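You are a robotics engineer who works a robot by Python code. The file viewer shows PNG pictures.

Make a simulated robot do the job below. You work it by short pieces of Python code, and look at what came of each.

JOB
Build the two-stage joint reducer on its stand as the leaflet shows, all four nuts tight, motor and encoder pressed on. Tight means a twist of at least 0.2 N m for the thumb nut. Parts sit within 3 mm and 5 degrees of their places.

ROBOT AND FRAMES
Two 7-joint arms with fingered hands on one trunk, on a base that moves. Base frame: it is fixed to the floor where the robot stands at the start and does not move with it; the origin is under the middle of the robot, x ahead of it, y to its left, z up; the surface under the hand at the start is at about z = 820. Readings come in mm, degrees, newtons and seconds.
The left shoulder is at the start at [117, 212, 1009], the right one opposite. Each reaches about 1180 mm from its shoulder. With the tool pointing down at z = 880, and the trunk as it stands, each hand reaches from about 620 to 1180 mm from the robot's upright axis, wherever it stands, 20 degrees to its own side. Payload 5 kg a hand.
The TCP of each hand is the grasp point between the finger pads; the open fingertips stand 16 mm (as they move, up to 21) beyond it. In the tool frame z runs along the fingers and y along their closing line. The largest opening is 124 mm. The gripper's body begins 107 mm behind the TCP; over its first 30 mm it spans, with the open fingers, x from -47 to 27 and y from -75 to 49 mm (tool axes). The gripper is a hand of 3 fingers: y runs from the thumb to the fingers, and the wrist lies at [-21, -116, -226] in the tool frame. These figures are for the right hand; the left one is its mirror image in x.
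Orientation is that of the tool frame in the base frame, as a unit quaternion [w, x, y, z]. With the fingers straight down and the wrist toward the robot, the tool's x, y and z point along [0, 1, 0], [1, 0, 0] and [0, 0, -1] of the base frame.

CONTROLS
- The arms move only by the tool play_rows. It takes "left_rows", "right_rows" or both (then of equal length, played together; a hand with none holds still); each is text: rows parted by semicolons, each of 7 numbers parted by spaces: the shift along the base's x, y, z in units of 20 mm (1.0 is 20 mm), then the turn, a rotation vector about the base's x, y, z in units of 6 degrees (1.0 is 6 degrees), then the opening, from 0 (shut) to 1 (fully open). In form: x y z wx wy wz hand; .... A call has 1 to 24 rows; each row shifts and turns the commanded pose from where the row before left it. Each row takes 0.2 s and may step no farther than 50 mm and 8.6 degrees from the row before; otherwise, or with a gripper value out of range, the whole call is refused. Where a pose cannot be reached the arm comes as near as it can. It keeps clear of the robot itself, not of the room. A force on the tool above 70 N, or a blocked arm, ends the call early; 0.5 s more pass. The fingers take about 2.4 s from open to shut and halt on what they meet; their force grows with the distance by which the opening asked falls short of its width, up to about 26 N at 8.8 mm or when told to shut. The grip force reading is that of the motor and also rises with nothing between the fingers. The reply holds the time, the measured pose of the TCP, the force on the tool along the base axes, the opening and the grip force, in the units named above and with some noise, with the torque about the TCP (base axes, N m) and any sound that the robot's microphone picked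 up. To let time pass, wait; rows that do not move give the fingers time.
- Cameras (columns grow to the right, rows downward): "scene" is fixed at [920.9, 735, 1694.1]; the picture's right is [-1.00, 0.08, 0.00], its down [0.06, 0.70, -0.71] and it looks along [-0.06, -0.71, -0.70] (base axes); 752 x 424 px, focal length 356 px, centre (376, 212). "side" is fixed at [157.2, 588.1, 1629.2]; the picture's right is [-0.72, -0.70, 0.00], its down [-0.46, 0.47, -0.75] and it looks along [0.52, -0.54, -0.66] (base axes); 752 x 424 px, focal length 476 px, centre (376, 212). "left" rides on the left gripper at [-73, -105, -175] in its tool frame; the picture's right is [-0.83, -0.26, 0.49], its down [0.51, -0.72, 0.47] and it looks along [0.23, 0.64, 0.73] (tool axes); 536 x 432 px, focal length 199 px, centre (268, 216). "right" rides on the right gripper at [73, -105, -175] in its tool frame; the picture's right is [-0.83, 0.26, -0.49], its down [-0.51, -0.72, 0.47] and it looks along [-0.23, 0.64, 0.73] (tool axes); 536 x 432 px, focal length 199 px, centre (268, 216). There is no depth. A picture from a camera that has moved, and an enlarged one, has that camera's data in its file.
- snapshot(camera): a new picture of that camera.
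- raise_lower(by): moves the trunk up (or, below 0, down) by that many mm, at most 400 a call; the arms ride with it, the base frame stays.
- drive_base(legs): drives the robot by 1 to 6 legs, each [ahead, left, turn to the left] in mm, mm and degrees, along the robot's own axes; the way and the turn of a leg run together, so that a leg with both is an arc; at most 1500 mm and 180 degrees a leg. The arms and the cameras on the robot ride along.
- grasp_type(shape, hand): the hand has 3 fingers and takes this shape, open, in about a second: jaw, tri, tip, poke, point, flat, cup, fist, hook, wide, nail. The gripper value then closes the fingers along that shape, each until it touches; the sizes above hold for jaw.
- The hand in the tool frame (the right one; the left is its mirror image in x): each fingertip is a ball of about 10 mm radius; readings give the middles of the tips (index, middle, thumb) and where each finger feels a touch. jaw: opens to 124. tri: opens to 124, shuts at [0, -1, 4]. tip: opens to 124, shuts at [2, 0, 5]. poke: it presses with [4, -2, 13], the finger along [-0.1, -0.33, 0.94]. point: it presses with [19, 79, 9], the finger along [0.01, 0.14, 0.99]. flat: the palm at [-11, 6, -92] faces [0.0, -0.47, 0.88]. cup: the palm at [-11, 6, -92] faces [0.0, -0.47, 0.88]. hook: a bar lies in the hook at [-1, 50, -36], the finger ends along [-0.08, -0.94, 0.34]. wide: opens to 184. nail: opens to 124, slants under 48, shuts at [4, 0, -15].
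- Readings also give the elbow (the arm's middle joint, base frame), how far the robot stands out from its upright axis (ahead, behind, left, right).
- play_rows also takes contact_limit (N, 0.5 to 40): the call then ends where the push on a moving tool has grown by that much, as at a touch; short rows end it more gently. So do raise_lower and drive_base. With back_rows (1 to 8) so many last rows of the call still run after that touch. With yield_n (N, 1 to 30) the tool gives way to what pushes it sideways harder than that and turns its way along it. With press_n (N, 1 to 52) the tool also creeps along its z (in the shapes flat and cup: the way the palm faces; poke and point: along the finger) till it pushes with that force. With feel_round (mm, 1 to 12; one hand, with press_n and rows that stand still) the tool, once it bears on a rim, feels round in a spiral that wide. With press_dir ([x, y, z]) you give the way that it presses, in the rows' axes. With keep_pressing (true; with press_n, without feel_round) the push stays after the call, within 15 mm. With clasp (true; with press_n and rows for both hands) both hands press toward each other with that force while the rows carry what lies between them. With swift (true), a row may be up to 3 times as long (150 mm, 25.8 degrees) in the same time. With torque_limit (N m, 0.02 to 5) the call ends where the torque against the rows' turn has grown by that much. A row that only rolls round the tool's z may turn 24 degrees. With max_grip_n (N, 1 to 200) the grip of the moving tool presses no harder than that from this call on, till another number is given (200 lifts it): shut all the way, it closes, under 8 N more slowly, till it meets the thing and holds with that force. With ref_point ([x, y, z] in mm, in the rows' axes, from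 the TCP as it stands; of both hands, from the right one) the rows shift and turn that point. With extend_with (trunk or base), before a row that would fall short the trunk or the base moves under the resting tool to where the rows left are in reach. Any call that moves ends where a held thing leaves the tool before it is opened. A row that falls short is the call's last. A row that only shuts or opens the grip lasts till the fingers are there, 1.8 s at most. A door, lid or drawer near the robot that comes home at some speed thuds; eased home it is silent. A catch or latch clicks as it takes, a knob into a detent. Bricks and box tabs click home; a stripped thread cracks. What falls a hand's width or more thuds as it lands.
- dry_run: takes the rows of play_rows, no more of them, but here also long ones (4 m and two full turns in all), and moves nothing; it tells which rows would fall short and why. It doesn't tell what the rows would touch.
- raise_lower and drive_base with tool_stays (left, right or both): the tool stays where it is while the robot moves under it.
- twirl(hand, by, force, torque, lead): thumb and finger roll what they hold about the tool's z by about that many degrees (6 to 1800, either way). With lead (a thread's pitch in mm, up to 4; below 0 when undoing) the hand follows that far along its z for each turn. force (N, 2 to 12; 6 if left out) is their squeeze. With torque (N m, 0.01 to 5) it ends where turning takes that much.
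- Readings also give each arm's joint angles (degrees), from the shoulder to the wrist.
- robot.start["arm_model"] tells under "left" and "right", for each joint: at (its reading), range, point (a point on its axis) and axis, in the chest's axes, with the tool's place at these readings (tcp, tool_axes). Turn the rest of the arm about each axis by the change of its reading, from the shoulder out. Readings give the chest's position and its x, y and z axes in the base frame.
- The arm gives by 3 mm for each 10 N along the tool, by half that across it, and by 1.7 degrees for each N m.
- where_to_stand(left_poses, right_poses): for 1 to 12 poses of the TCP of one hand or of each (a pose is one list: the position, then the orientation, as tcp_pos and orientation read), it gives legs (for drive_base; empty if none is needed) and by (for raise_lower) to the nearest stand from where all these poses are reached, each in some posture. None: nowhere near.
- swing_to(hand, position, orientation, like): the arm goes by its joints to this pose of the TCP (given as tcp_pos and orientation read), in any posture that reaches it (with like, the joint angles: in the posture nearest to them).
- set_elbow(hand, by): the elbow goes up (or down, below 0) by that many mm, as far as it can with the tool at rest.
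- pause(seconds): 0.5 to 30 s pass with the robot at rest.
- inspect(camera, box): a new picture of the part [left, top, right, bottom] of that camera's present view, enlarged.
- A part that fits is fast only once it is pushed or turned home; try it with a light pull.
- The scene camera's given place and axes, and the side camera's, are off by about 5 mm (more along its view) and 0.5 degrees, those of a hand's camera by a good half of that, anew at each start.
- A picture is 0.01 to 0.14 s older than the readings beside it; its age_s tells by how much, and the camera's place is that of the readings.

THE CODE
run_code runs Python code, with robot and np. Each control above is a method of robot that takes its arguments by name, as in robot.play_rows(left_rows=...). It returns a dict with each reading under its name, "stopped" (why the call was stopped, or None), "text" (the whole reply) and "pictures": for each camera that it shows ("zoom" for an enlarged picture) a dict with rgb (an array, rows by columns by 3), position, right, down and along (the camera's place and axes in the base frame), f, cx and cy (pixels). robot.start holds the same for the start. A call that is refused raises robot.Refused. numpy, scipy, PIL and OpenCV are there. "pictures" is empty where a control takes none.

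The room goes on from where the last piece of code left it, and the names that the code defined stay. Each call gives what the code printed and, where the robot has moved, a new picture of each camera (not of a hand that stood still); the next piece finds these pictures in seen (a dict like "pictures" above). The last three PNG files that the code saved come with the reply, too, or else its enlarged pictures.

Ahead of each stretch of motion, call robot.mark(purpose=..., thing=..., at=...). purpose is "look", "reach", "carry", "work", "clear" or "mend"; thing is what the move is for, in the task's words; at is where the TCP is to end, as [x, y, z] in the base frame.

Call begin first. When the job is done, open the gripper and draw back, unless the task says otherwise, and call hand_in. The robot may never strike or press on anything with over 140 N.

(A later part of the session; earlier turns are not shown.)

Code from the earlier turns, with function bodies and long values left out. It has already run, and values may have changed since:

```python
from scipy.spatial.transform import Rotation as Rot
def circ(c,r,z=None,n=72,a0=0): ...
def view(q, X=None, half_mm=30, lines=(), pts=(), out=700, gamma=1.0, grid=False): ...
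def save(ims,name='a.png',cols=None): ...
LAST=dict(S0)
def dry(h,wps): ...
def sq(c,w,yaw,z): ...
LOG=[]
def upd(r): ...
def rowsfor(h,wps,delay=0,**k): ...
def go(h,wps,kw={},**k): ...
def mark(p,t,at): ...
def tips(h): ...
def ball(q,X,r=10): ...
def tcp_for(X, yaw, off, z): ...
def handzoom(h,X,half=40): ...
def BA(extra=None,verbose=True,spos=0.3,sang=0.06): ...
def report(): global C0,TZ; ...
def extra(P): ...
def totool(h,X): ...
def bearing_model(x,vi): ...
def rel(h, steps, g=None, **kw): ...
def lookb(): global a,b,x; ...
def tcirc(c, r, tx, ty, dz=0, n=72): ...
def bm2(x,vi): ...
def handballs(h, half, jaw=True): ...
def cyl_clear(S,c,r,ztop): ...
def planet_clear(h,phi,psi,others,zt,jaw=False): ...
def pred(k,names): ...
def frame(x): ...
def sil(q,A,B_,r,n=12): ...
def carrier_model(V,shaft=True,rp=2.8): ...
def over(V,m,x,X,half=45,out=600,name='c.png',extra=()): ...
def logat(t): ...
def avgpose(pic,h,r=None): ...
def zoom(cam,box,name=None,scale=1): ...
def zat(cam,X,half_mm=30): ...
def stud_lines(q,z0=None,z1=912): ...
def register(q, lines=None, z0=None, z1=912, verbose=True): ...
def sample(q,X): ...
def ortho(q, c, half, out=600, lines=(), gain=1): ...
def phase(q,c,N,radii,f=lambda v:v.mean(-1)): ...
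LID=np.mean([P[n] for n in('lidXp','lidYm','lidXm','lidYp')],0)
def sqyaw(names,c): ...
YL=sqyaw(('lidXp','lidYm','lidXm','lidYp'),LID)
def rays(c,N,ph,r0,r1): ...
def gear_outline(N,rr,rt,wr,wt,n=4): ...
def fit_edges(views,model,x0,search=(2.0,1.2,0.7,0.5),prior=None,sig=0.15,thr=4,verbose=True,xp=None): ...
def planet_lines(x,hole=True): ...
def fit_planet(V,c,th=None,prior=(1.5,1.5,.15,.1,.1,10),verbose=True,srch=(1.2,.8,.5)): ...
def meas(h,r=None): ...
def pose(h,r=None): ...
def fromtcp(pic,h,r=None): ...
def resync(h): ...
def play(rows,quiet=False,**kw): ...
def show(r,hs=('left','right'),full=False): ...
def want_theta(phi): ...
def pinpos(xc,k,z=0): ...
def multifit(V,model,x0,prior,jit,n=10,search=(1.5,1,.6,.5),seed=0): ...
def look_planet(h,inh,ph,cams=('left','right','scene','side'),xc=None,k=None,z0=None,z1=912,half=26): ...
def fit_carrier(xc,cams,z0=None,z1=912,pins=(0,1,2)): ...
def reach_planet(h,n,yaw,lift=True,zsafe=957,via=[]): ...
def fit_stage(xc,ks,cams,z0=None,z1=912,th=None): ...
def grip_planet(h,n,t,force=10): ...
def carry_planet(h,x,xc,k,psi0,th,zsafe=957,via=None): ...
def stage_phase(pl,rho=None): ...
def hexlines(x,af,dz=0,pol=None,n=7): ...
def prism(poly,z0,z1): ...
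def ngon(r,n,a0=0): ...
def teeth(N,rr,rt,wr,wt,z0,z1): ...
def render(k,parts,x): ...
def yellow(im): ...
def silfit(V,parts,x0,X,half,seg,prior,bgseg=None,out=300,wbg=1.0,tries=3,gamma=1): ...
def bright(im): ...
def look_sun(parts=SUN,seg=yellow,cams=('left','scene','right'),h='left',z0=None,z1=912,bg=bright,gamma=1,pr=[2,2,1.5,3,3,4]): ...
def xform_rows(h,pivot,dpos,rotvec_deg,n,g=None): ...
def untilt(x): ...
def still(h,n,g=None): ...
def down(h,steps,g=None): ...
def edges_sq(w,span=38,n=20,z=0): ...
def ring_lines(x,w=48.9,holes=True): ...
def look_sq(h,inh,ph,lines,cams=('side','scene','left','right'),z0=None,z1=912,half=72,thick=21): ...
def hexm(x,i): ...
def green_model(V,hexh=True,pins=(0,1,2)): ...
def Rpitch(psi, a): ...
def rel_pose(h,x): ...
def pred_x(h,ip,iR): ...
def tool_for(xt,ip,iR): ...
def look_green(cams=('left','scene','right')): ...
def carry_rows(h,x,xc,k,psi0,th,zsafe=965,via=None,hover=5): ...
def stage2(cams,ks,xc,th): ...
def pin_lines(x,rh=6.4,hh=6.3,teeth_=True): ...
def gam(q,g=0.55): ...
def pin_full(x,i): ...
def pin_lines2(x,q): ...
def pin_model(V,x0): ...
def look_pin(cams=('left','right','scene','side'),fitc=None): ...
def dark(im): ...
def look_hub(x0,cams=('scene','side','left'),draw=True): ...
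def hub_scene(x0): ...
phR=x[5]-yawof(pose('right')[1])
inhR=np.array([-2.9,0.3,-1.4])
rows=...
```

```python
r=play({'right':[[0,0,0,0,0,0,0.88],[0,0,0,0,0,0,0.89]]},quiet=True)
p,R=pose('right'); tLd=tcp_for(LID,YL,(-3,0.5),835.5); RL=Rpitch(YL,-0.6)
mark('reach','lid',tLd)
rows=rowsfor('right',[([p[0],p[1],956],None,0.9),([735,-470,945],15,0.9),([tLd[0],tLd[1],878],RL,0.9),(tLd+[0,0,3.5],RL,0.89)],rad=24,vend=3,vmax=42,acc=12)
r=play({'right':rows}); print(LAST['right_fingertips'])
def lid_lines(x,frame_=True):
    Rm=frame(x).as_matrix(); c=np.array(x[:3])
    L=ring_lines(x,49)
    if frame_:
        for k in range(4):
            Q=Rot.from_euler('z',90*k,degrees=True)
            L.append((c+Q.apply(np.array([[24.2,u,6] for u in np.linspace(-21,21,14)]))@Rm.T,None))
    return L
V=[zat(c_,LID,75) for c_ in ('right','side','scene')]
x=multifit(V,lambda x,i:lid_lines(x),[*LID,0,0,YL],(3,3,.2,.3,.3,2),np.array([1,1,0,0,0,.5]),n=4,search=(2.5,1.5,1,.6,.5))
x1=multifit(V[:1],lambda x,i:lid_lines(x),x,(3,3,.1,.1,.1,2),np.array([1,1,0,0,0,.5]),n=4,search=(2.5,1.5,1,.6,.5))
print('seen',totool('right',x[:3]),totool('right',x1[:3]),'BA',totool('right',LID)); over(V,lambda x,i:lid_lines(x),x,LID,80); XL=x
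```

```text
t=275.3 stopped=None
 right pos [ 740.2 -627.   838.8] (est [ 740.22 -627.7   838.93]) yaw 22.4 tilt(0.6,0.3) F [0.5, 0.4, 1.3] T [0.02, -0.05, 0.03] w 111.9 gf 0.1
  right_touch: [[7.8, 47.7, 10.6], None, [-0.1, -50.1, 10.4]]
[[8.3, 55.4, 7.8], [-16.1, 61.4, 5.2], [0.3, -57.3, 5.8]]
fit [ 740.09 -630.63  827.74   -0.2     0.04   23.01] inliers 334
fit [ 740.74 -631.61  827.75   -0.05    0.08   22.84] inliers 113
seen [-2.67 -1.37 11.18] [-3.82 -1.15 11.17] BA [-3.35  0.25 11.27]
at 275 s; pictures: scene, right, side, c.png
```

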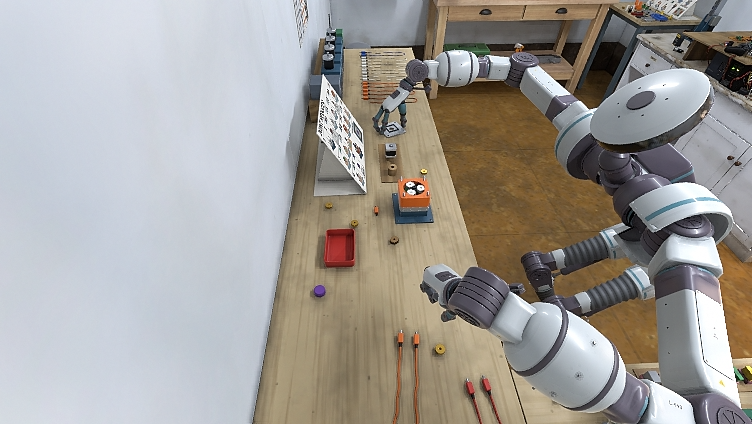

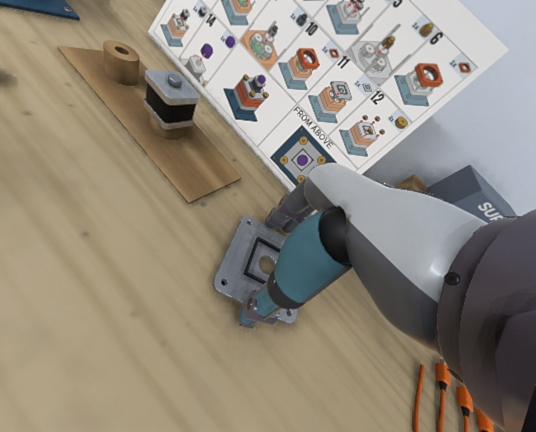

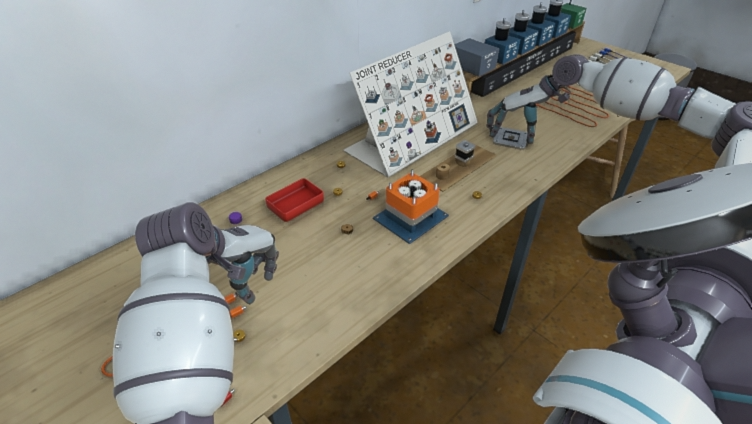

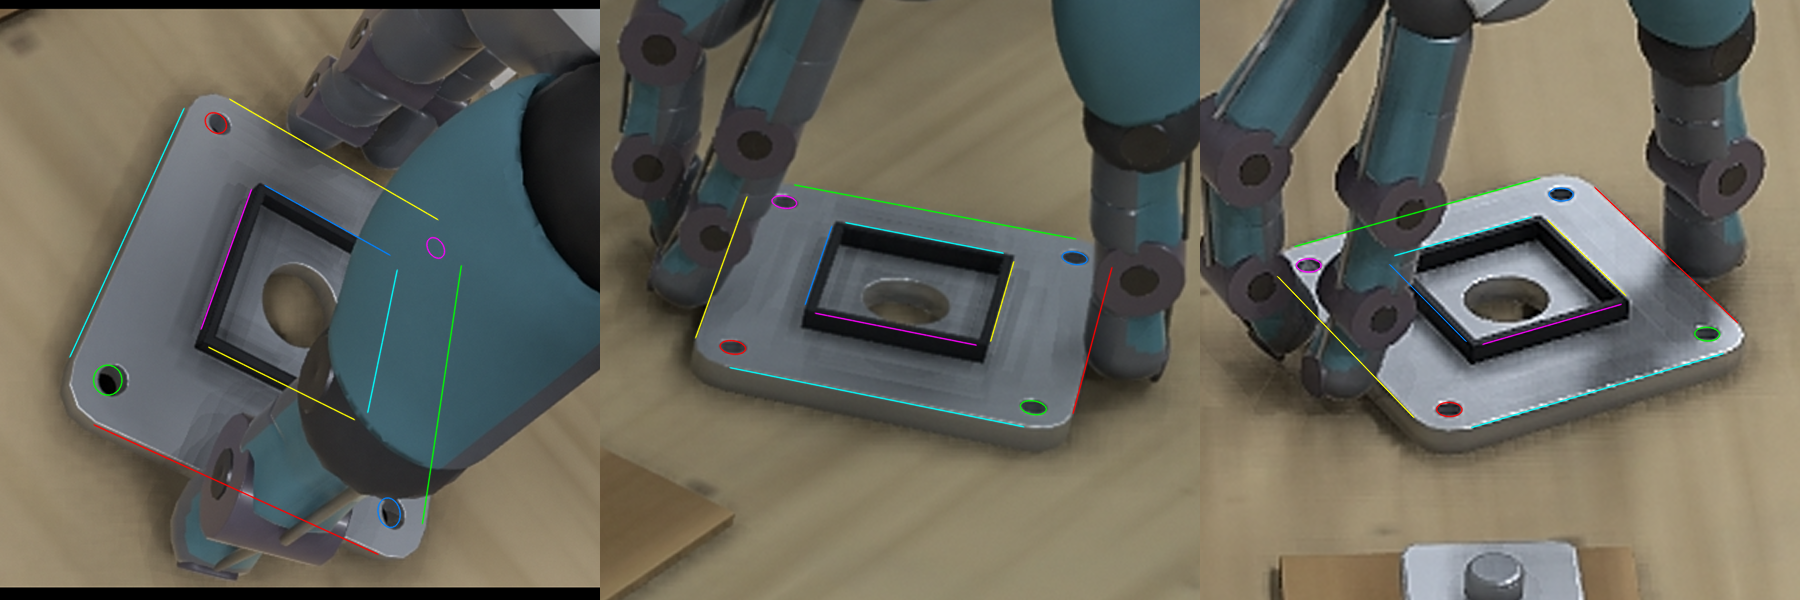

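```python
T=tips('right'); print(T)
ims=[]
for X in ((T[0]+T[1])/2,T[2]):
    for c_ in ('side','scene','right'):
        k=zat(c_,X,35); ims.append(view(k,X-[0,0,2],30,[ball(k,t_,9.5) if False else circ(t_,9.5) for t_ in T]+[circ([t_[0],t_[1],820],5) for t_ in T],out=600,gamma=.7)[0])
save(ims,'c.png',3)
print([(round(l['time_s'],1),l['right_grip_width'],l['right_fingertips']) for l in LOG[-4:]])
print(np.round([r_[6] for r_ in rows],4))
```

```text
[[ 788.33 -598.84  831.75]
 [ 803.17 -619.11  834.4 ]
 [ 687.21 -649.27  832.5 ]]
[(265.6, 94.0, [[9.3, 55.7, 4.7], [-15.9, 57.4, 6.1], [0.4, -54.7, 4.1]]), (269.6, 94.1, [[7.5, 56.9, 4.9], [-14.0, 57.7, 4.6], [0.4, -54.7, 4.1]]), (271.2, 111.2, [[9.1, 65.5, 4.5], [-15.2, 65.3, 5.9], [-0.4, -66.1, 3.5]]), (275.3, 111.9, [[8.3, 55.4, 7.8], [-16.1, 61.4, 5.2], [0.3, -57.3, 5.8]])]
[0.89 0.9  0.9  0.9  0.9  0.9  0.9  0.9  0.9  0.9  0.9  0.9  0.9  0.9  0.9  0.89 0.89 0.89]
at 275 s; pictures: c.png
```

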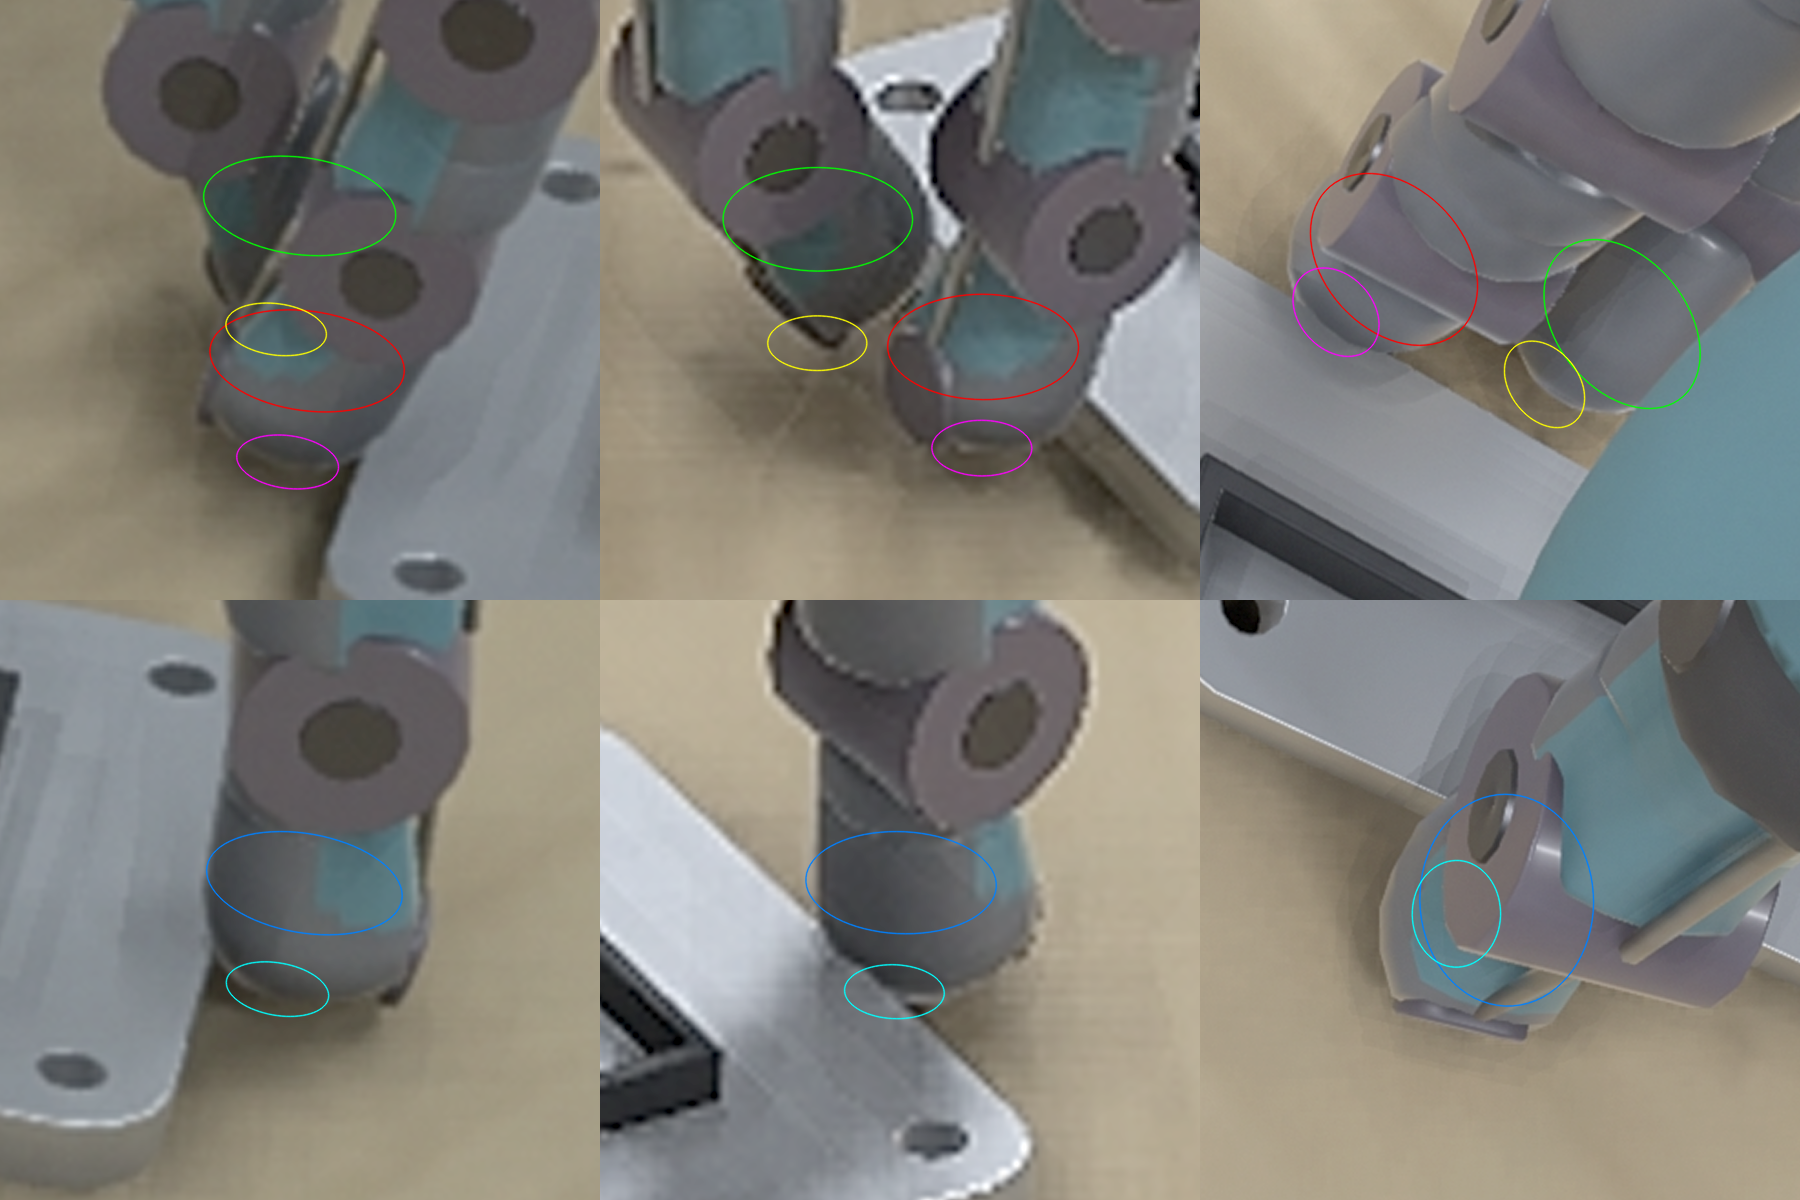

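```python
r=rel('right',[(0,0,-0.8),(0,0,-0.8),(0,0,-0.7),(0,0,-0.6),(0,0,-0.5)],contact_limit=3)
print(LAST['right_fingertips']); T=tips('right'); print(T)
ims=[]
for X in ((T[0]+T[1])/2,T[2]):
    for c_ in ('side','scene'):
        k=zat(c_,X,35); ims.append(view(k,X-[0,0,2],30,[circ([t_[0],t_[1],820],5) for t_ in T],out=500,gamma=.7)[0])
save(ims,'c.png',2)
```

```text
t=276.6 stopped=None
 right pos [ 739.6 -629.1  836. ] (est [ 740.01 -628.19  835.69]) yaw 22.4 tilt(0.6,0.3) F [-0.6, -0.9, 0.9] T [-0.01, -0.08, 0.04] w 109.5 gf 0.0
  right_touch: [None, [-10.6, 66.8, 16.1], None]
[[8.9, 64.9, 5.2], [-15.7, 64.9, 4.4], [0.2, -66.1, 2.9]]
[[ 796.65 -595.17  831.24]
 [ 806.03 -617.91  832.02]
 [ 678.87 -653.22  832.04]]
at 277 s; pictures: scene, right, side, c.png
```

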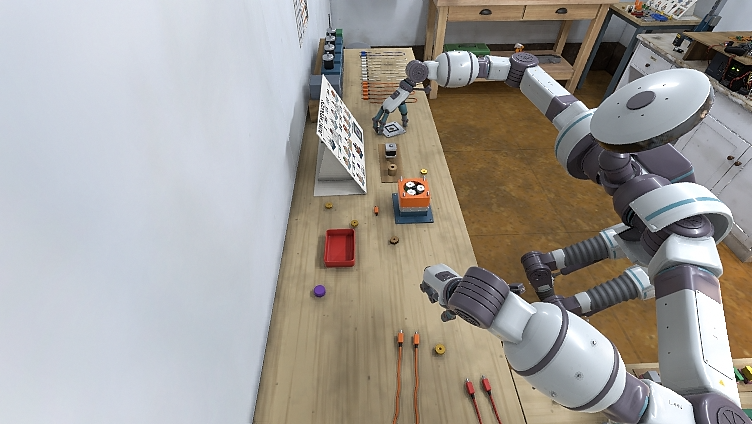

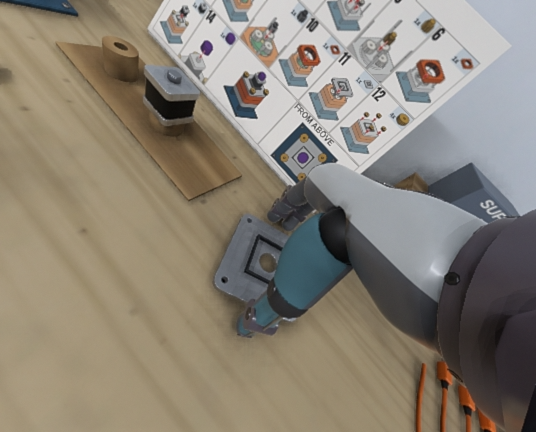

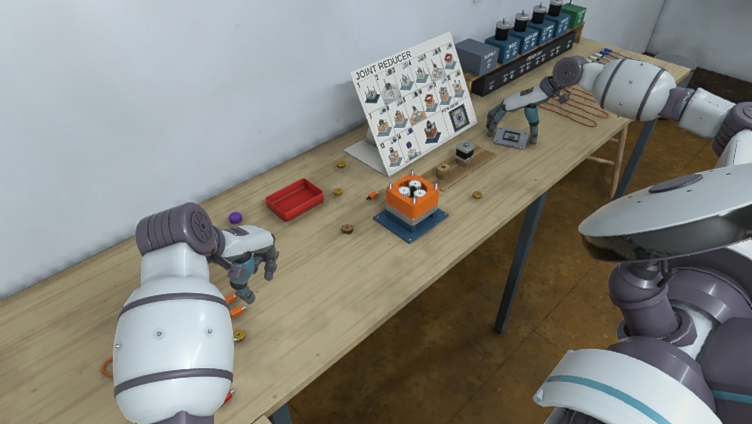

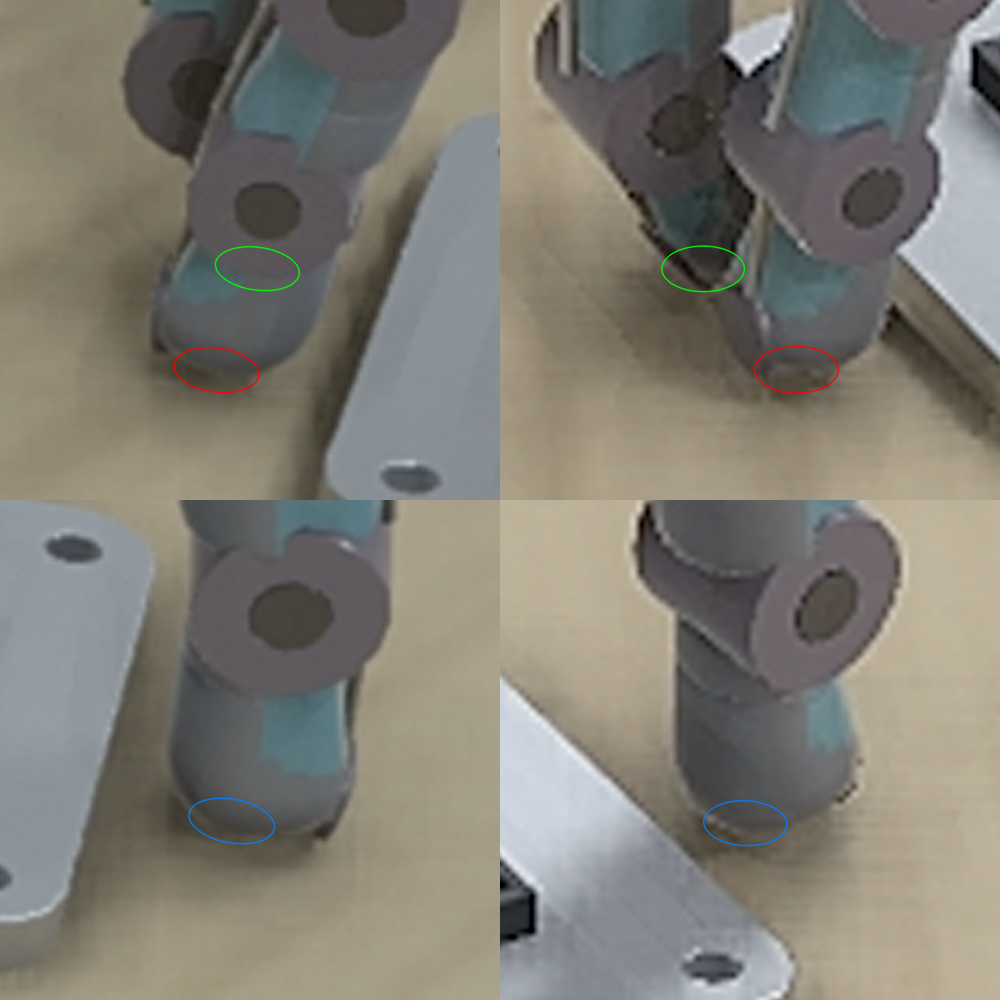

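```python
p,R=pose('right'); piv=p+R.apply([-11,66,16]); rv=R.apply([-0.6,-2.5,0])
d=R.apply([0,-1.2,0])+[0,0,0.35]
rows=xform_rows('right',piv,d,rv,2,g=0.89); rows[1][6]=0.85
rows+=[[0,0,0,0,0,0,0],[0,0,0,0,0,0,0]]
r=play({'right':rows},max_grip_n=12); print(LAST['right_fingertips']); T=tips('right'); print(T)
ims=[]
for X in ((T[0]+T[1])/2,T[2]):
    for c_ in ('side','scene'):
        k=zat(c_,X,35); ims.append(view(k,X-[0,0,2],30,[circ([t_[0],t_[1],820],5) for t_ in T],out=500,gamma=.7)[0])
save(ims,'c.png',2)
```

```text
t=278.2 stopped=None
 right pos [ 738.6 -629.5  836.3] (est [ 738.54 -628.58  835.35]) yaw 22.3 tilt(1.7,-1.7) F [-0.7, -1.2, 4.6] T [-0.09, 0.23, 0.03] w 100.7 gf 5.3
  right_mean force: [0.89, 0.62, 3.2]
  right_touch: [None, [-14.7, 48.4, 8.6], [4.0, -67.6, 13.7]]
[[7.7, 58.6, 6.7], [-15.7, 57.4, 5.1], [0.0, -59.0, 3.7]]
[[ 790.02 -599.37  829.47]
 [ 797.74 -621.4   832.01]
 [ 684.11 -651.14  830.52]]
at 278 s; pictures: scene, right, side, c.png
```

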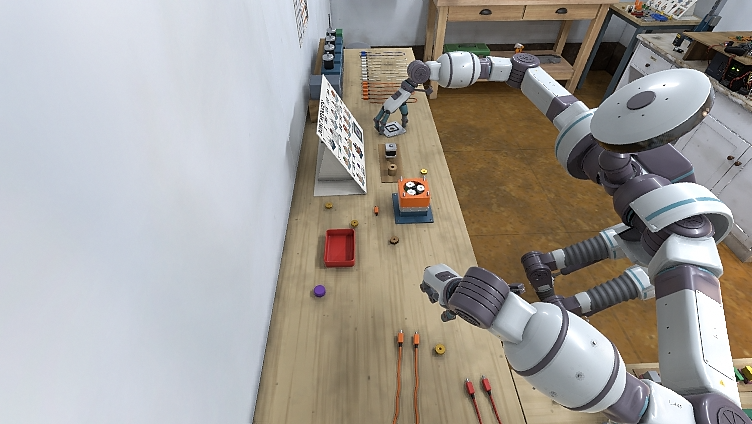

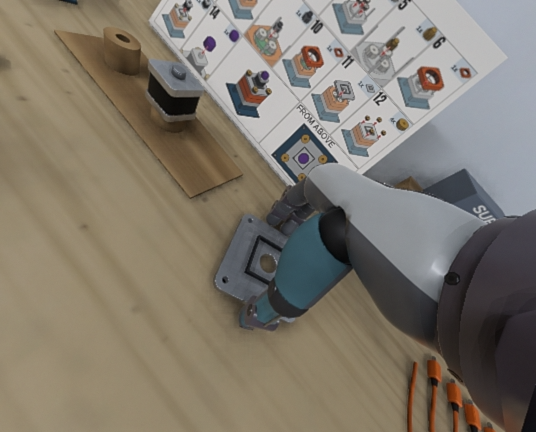

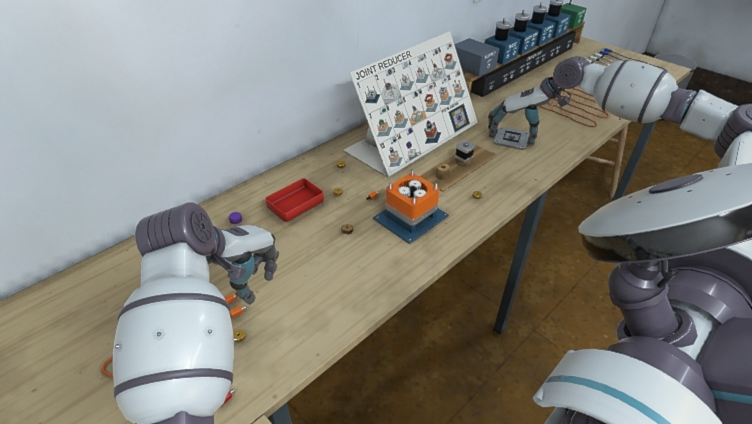

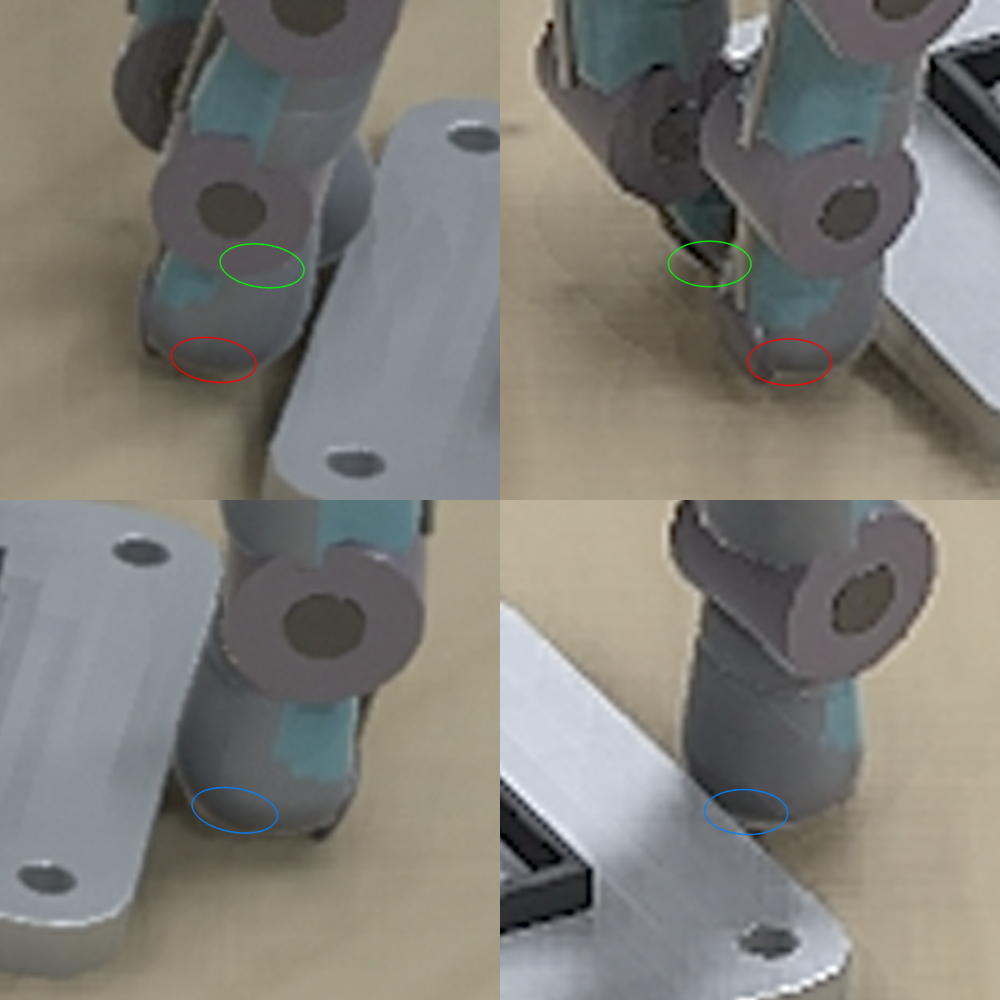

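```python
r=rel('right',[(0,0,0.5,0,0),(0,0,0.3,0,0),(0,0,0,0,0),(0,0,0,0,0),(0,0,0,0,0)],max_grip_n=14); print(LAST['right_fingertips']); T=tips('right'); print(T)
ims=[]
for X in ((T[0]+T[1])/2,T[2]):
    for c_ in ('side','scene'):
        k=zat(c_,X,35); ims.append(view(k,X-[0,0,2],30,[circ([t_[0],t_[1],820],5) for t_ in T],out=500,gamma=.7)[0])
save(ims,'c.png',2)
```

```text
t=279.3 stopped=None
 right pos [ 738.3 -628.3  836.2] (est [ 738.45 -628.48  836.17]) yaw 22.3 tilt(1.9,-1.7) F [-0.9, -1.1, 0.2] T [-0.02, 0.06, -0.01] w 100.7 gf 5.1
  right_mean force: [-0.24, -0.38, 1.25]
  right_touch: [None, [-15.8, 49.7, 9.5], [2.4, -57.6, 11.2]]
[[7.7, 57.8, 6.1], [-15.0, 56.5, 4.4], [0.3, -58.4, 4.6]]
[[ 789.2  -599.59  830.89]
 [ 796.54 -621.02  833.48]
 [ 684.48 -650.53  830.43]]
at 279 s; pictures: scene, side, c.png
```

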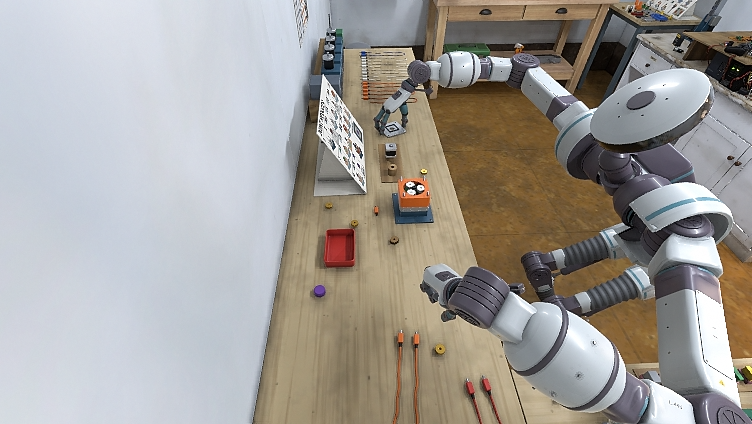

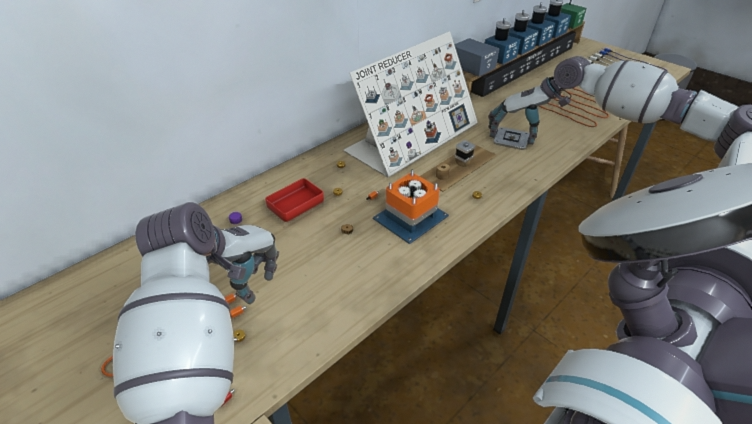

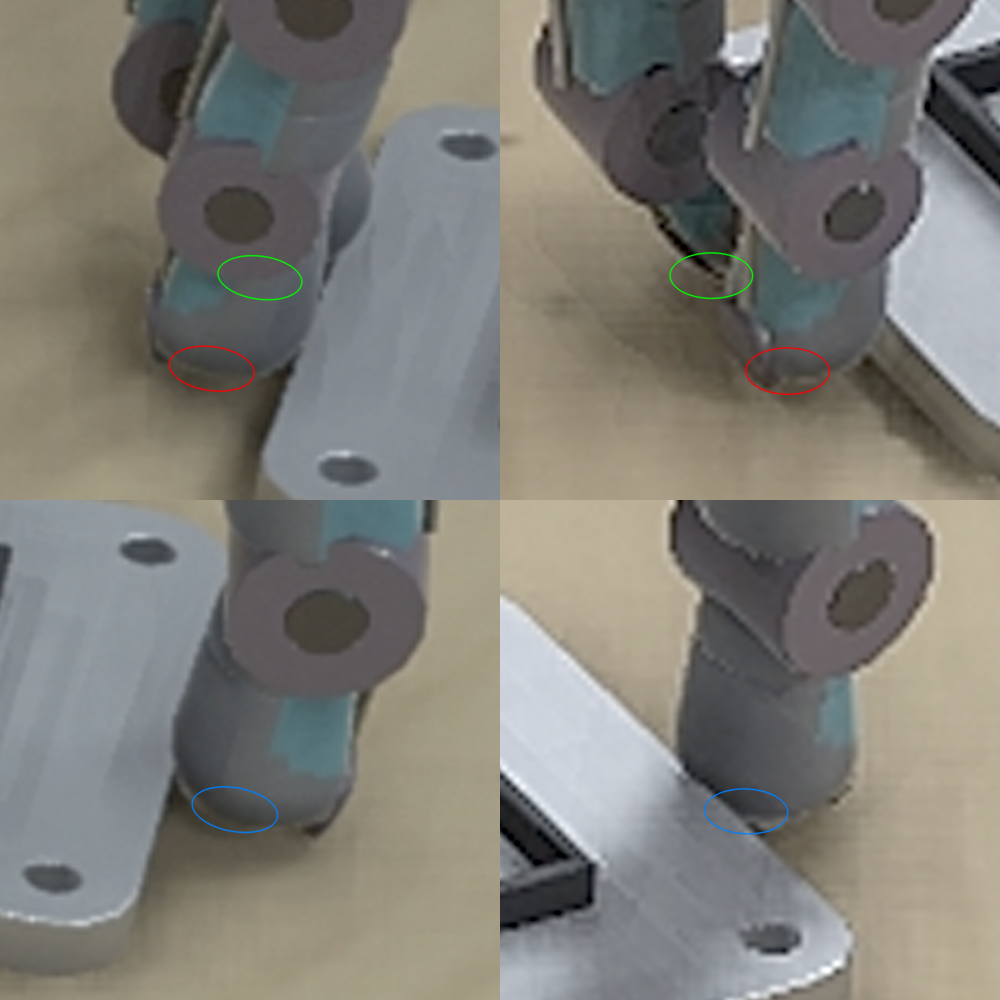

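```python
r=rel('right',[(0,0,0.6,0,0),(0,0,0.8,0,0),(0,0,1.2,0,0),(0,0,1.4,0,0),(0,0,0,0,0),(0,0,0,0,0)]); print(LAST['right_fingertips']); T=tips('right'); print(T)
V=[zat(c_,LID,75) for c_ in ('right','side','scene')]
x=multifit(V,lambda x,i:lid_lines(x),XL+[0,0,2,0,0,0],(3,3,3,3,3,3),np.array([1,1,1.5,1,1,1]),n=8,search=(2.5,1.5,1,.6,.5))
print('seen',totool('right',x[:3])); over(V,lambda x,i:lid_lines(x),x,LID,80)
```

```text
t=280.6 stopped=None
 right pos [ 739.8 -628.4  839.7] (est [ 738.93 -628.45  840.01]) yaw 22.5 tilt(2.1,-1.7) F [0.2, -0.6, 0.5] T [-0.01, -0.01, -0.01] w 99.4 gf 4.4
  right_mean force: [-0.76, -0.09, 0.47]
  right_touch: [None, None, [0.2, -47.9, 9.8]]
[[7.7, 57.8, 6.1], [-14.4, 55.2, 4.2], [-0.1, -56.2, 5.0]]
[[ 789.64 -599.5   834.8 ]
 [ 795.57 -620.86  837.54]
 [ 687.19 -650.1   833.84]]
fit [ 739.49 -631.53  827.37   -0.04    0.02   22.28] inliers 350
seen [-2.55 -0.91 12.74]
at 281 s; pictures: scene, side, c.png
```

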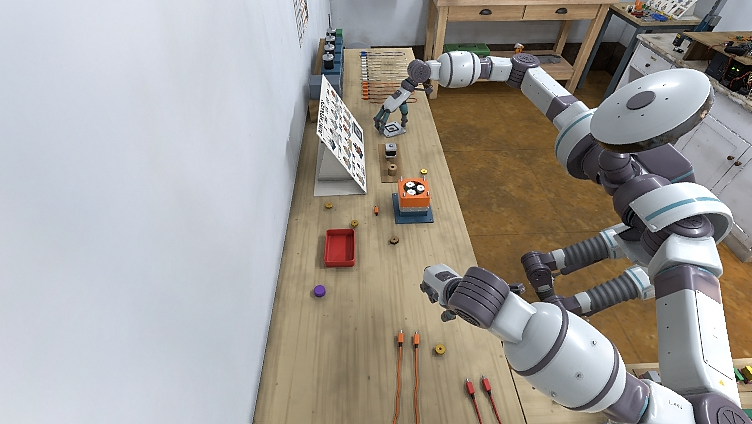

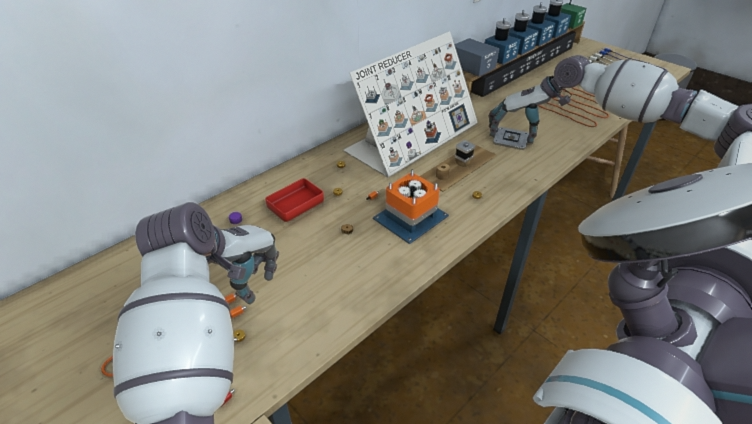

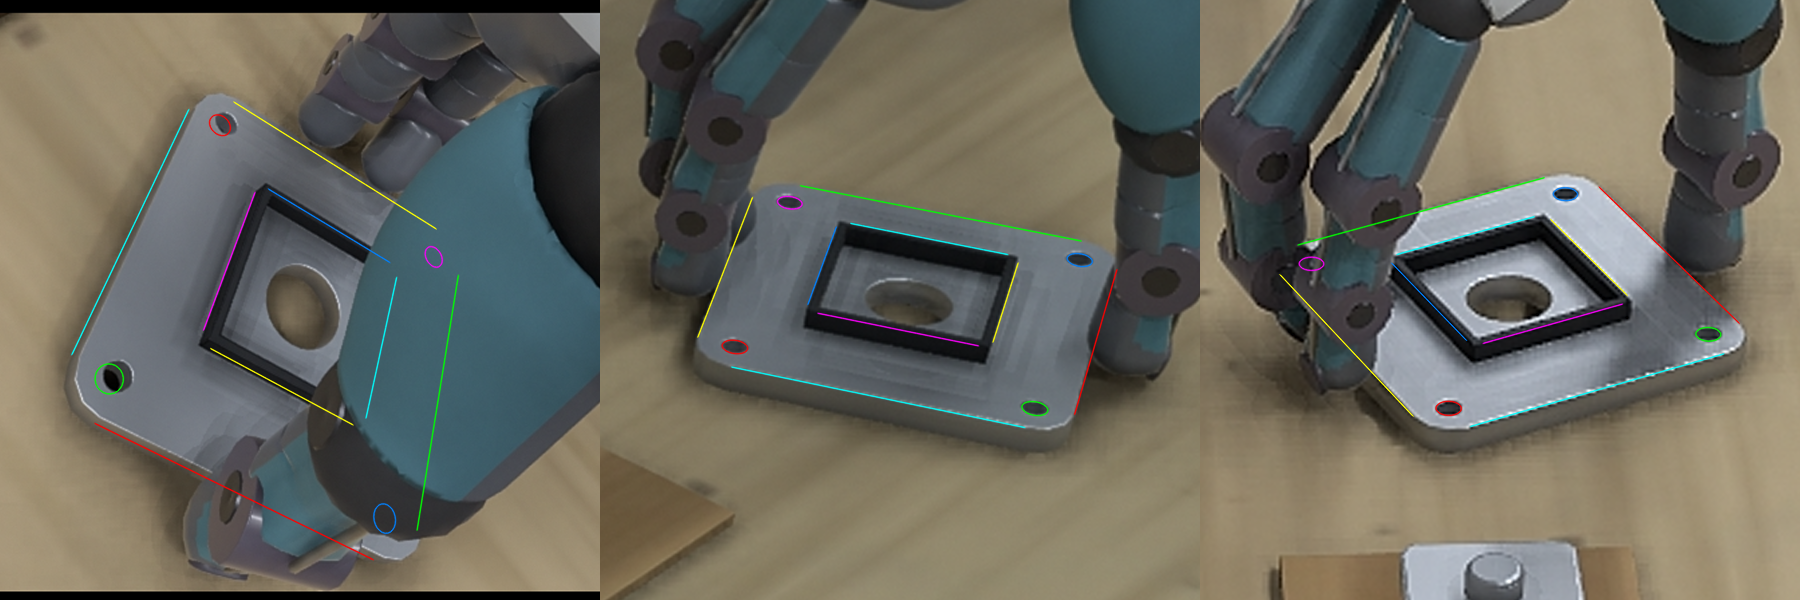

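```python
p,R=pose('right'); mark('mend','lid',p-[0,0,3])
rows=xform_rows('right',p,R.apply([0.3,-0.5,0])*[1,1,0]+[0,0,-3.1],R.apply([0.3,1.1,0]),3,g=0.86)
rows+=[[0,0,0,0,0,0,0.86]]
r=play({'right':rows}); print(LAST['right_fingertips'])
r=play({'right':still('right',2,0)},max_grip_n=14); print(LAST['right_fingertips']); T=tips('right'); print(T)
ims=[]
for X in ((T[0]+T[1])/2,T[2]):
    for c_ in ('side','scene'):
        k=zat(c_,X,35); ims.append(view(k,X-[0,0,2],30,[circ([t_[0],t_[1],820],5) for t_ in T],out=500,gamma=.7)[0])
save(ims,'c.png',2)
```

```text
t=281.9 stopped=None
 right pos [ 739.2 -627.6  836.6] (est [ 738.65 -628.1   836.8 ]) yaw 22.4 tilt(1.4,-1.2) F [0.1, -0.4, 0.8] T [-0.02, 0.0, 0.03] w 105.9 gf 0.1
[[8.2, 62.9, 5.2], [-15.2, 63.1, 4.9], [-0.5, -64.0, 3.3]]
t=283.2 stopped=None
 right pos [ 737.1 -629.5  836.8] (est [ 738.11 -628.59  836.8 ]) yaw 22.4 tilt(1.4,-1.2) F [-0.8, -1.1, 1.8] T [0.02, 0.02, -0.02] w 94.5 gf 5.0
  right_mean force: [-0.15, 0.23, 0.65]
  right_touch: [[7.6, 50.2, 10.3], [-15.6, 49.8, 10.7], [0.0, -47.6, 7.5]]
[[7.4, 56.9, 6.1], [-16.2, 55.6, 5.1], [0.3, -56.9, 3.1]]
[[ 788.02 -600.16  831.34]
 [ 795.79 -622.45  832.96]
 [ 685.47 -650.08  832.85]]
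at 283 s; pictures: scene, right, side, c.png
```

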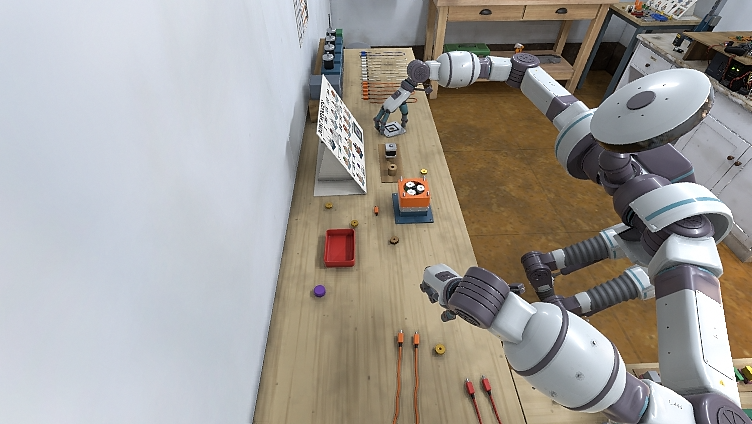

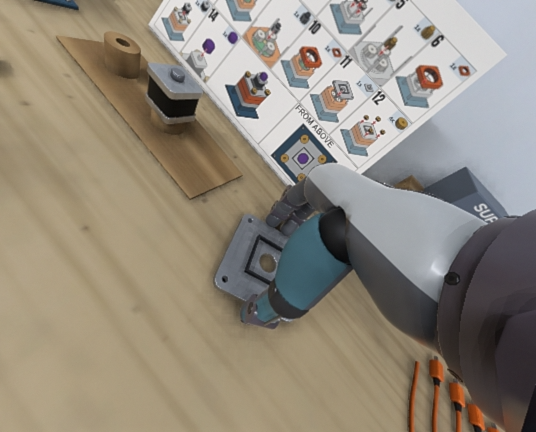

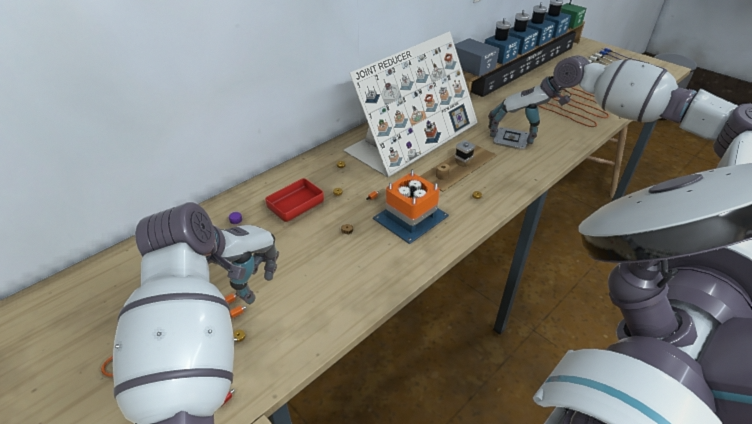

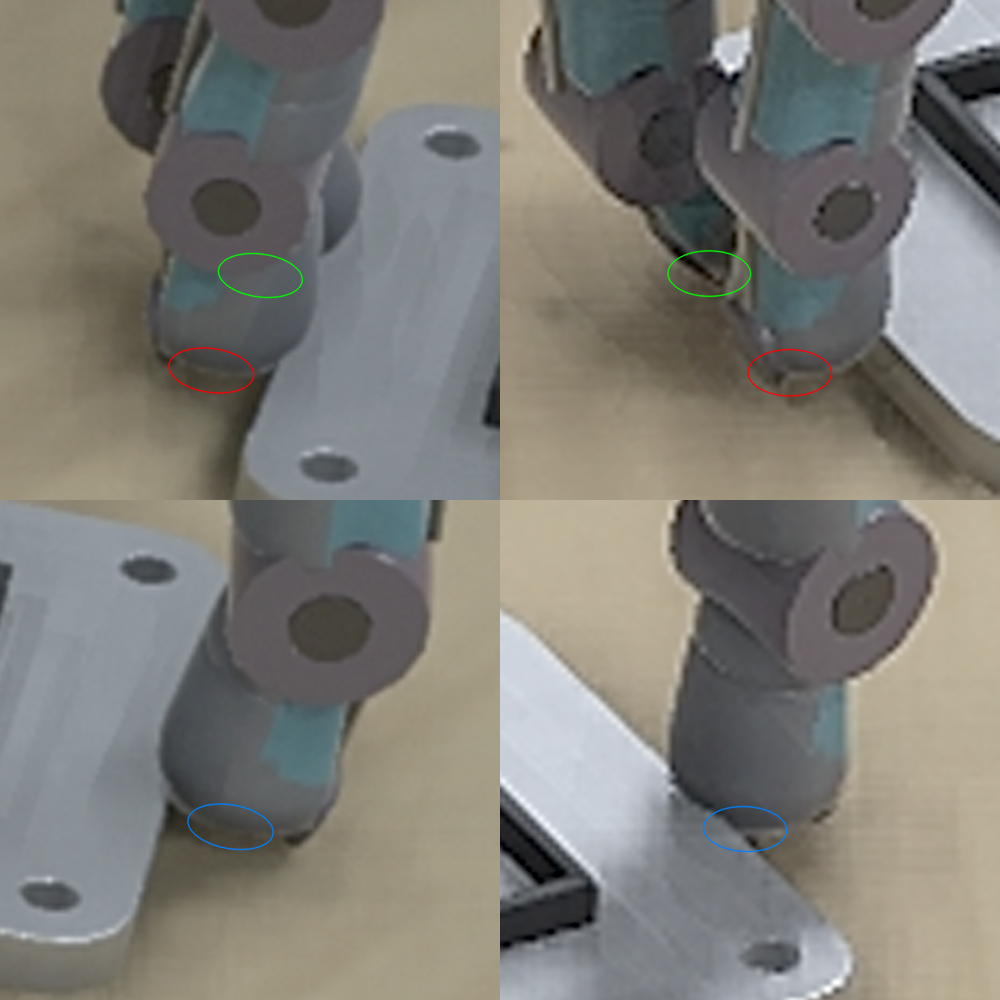

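```python
p,R=pose('right')
rows=xform_rows('right',p,[0,0,-1.7],R.apply([0.25,0.4,0]),3,g=0)+still('right',3,0)
r=play({'right':rows},max_grip_n=14); print(LAST['right_fingertips']); T=tips('right'); print(T)
```

```text
t=284.5 stopped=None
 right pos [ 737.1 -629.2  836.5] (est [ 737.75 -628.8   835.59]) yaw 22.3 tilt(1.1,-0.6) F [0.5, -1.0, 2.9] T [-0.04, -0.04, -0.02] w 93.6 gf 5.1
  right_mean force: [0.02, -0.7, 3.85]
  right_touch: [[7.9, 50.0, 8.9], [-15.2, 49.9, 9.4], [-0.2, -48.6, 8.1]]
[[8.8, 56.7, 4.9], [-16.2, 55.6, 5.1], [-0.1, -56.4, 4.2]]
[[ 786.92 -599.14  831.22]
 [ 795.42 -622.68  831.47]
 [ 685.72 -650.42  830.71]]
at 285 s; pictures: scene, side
```

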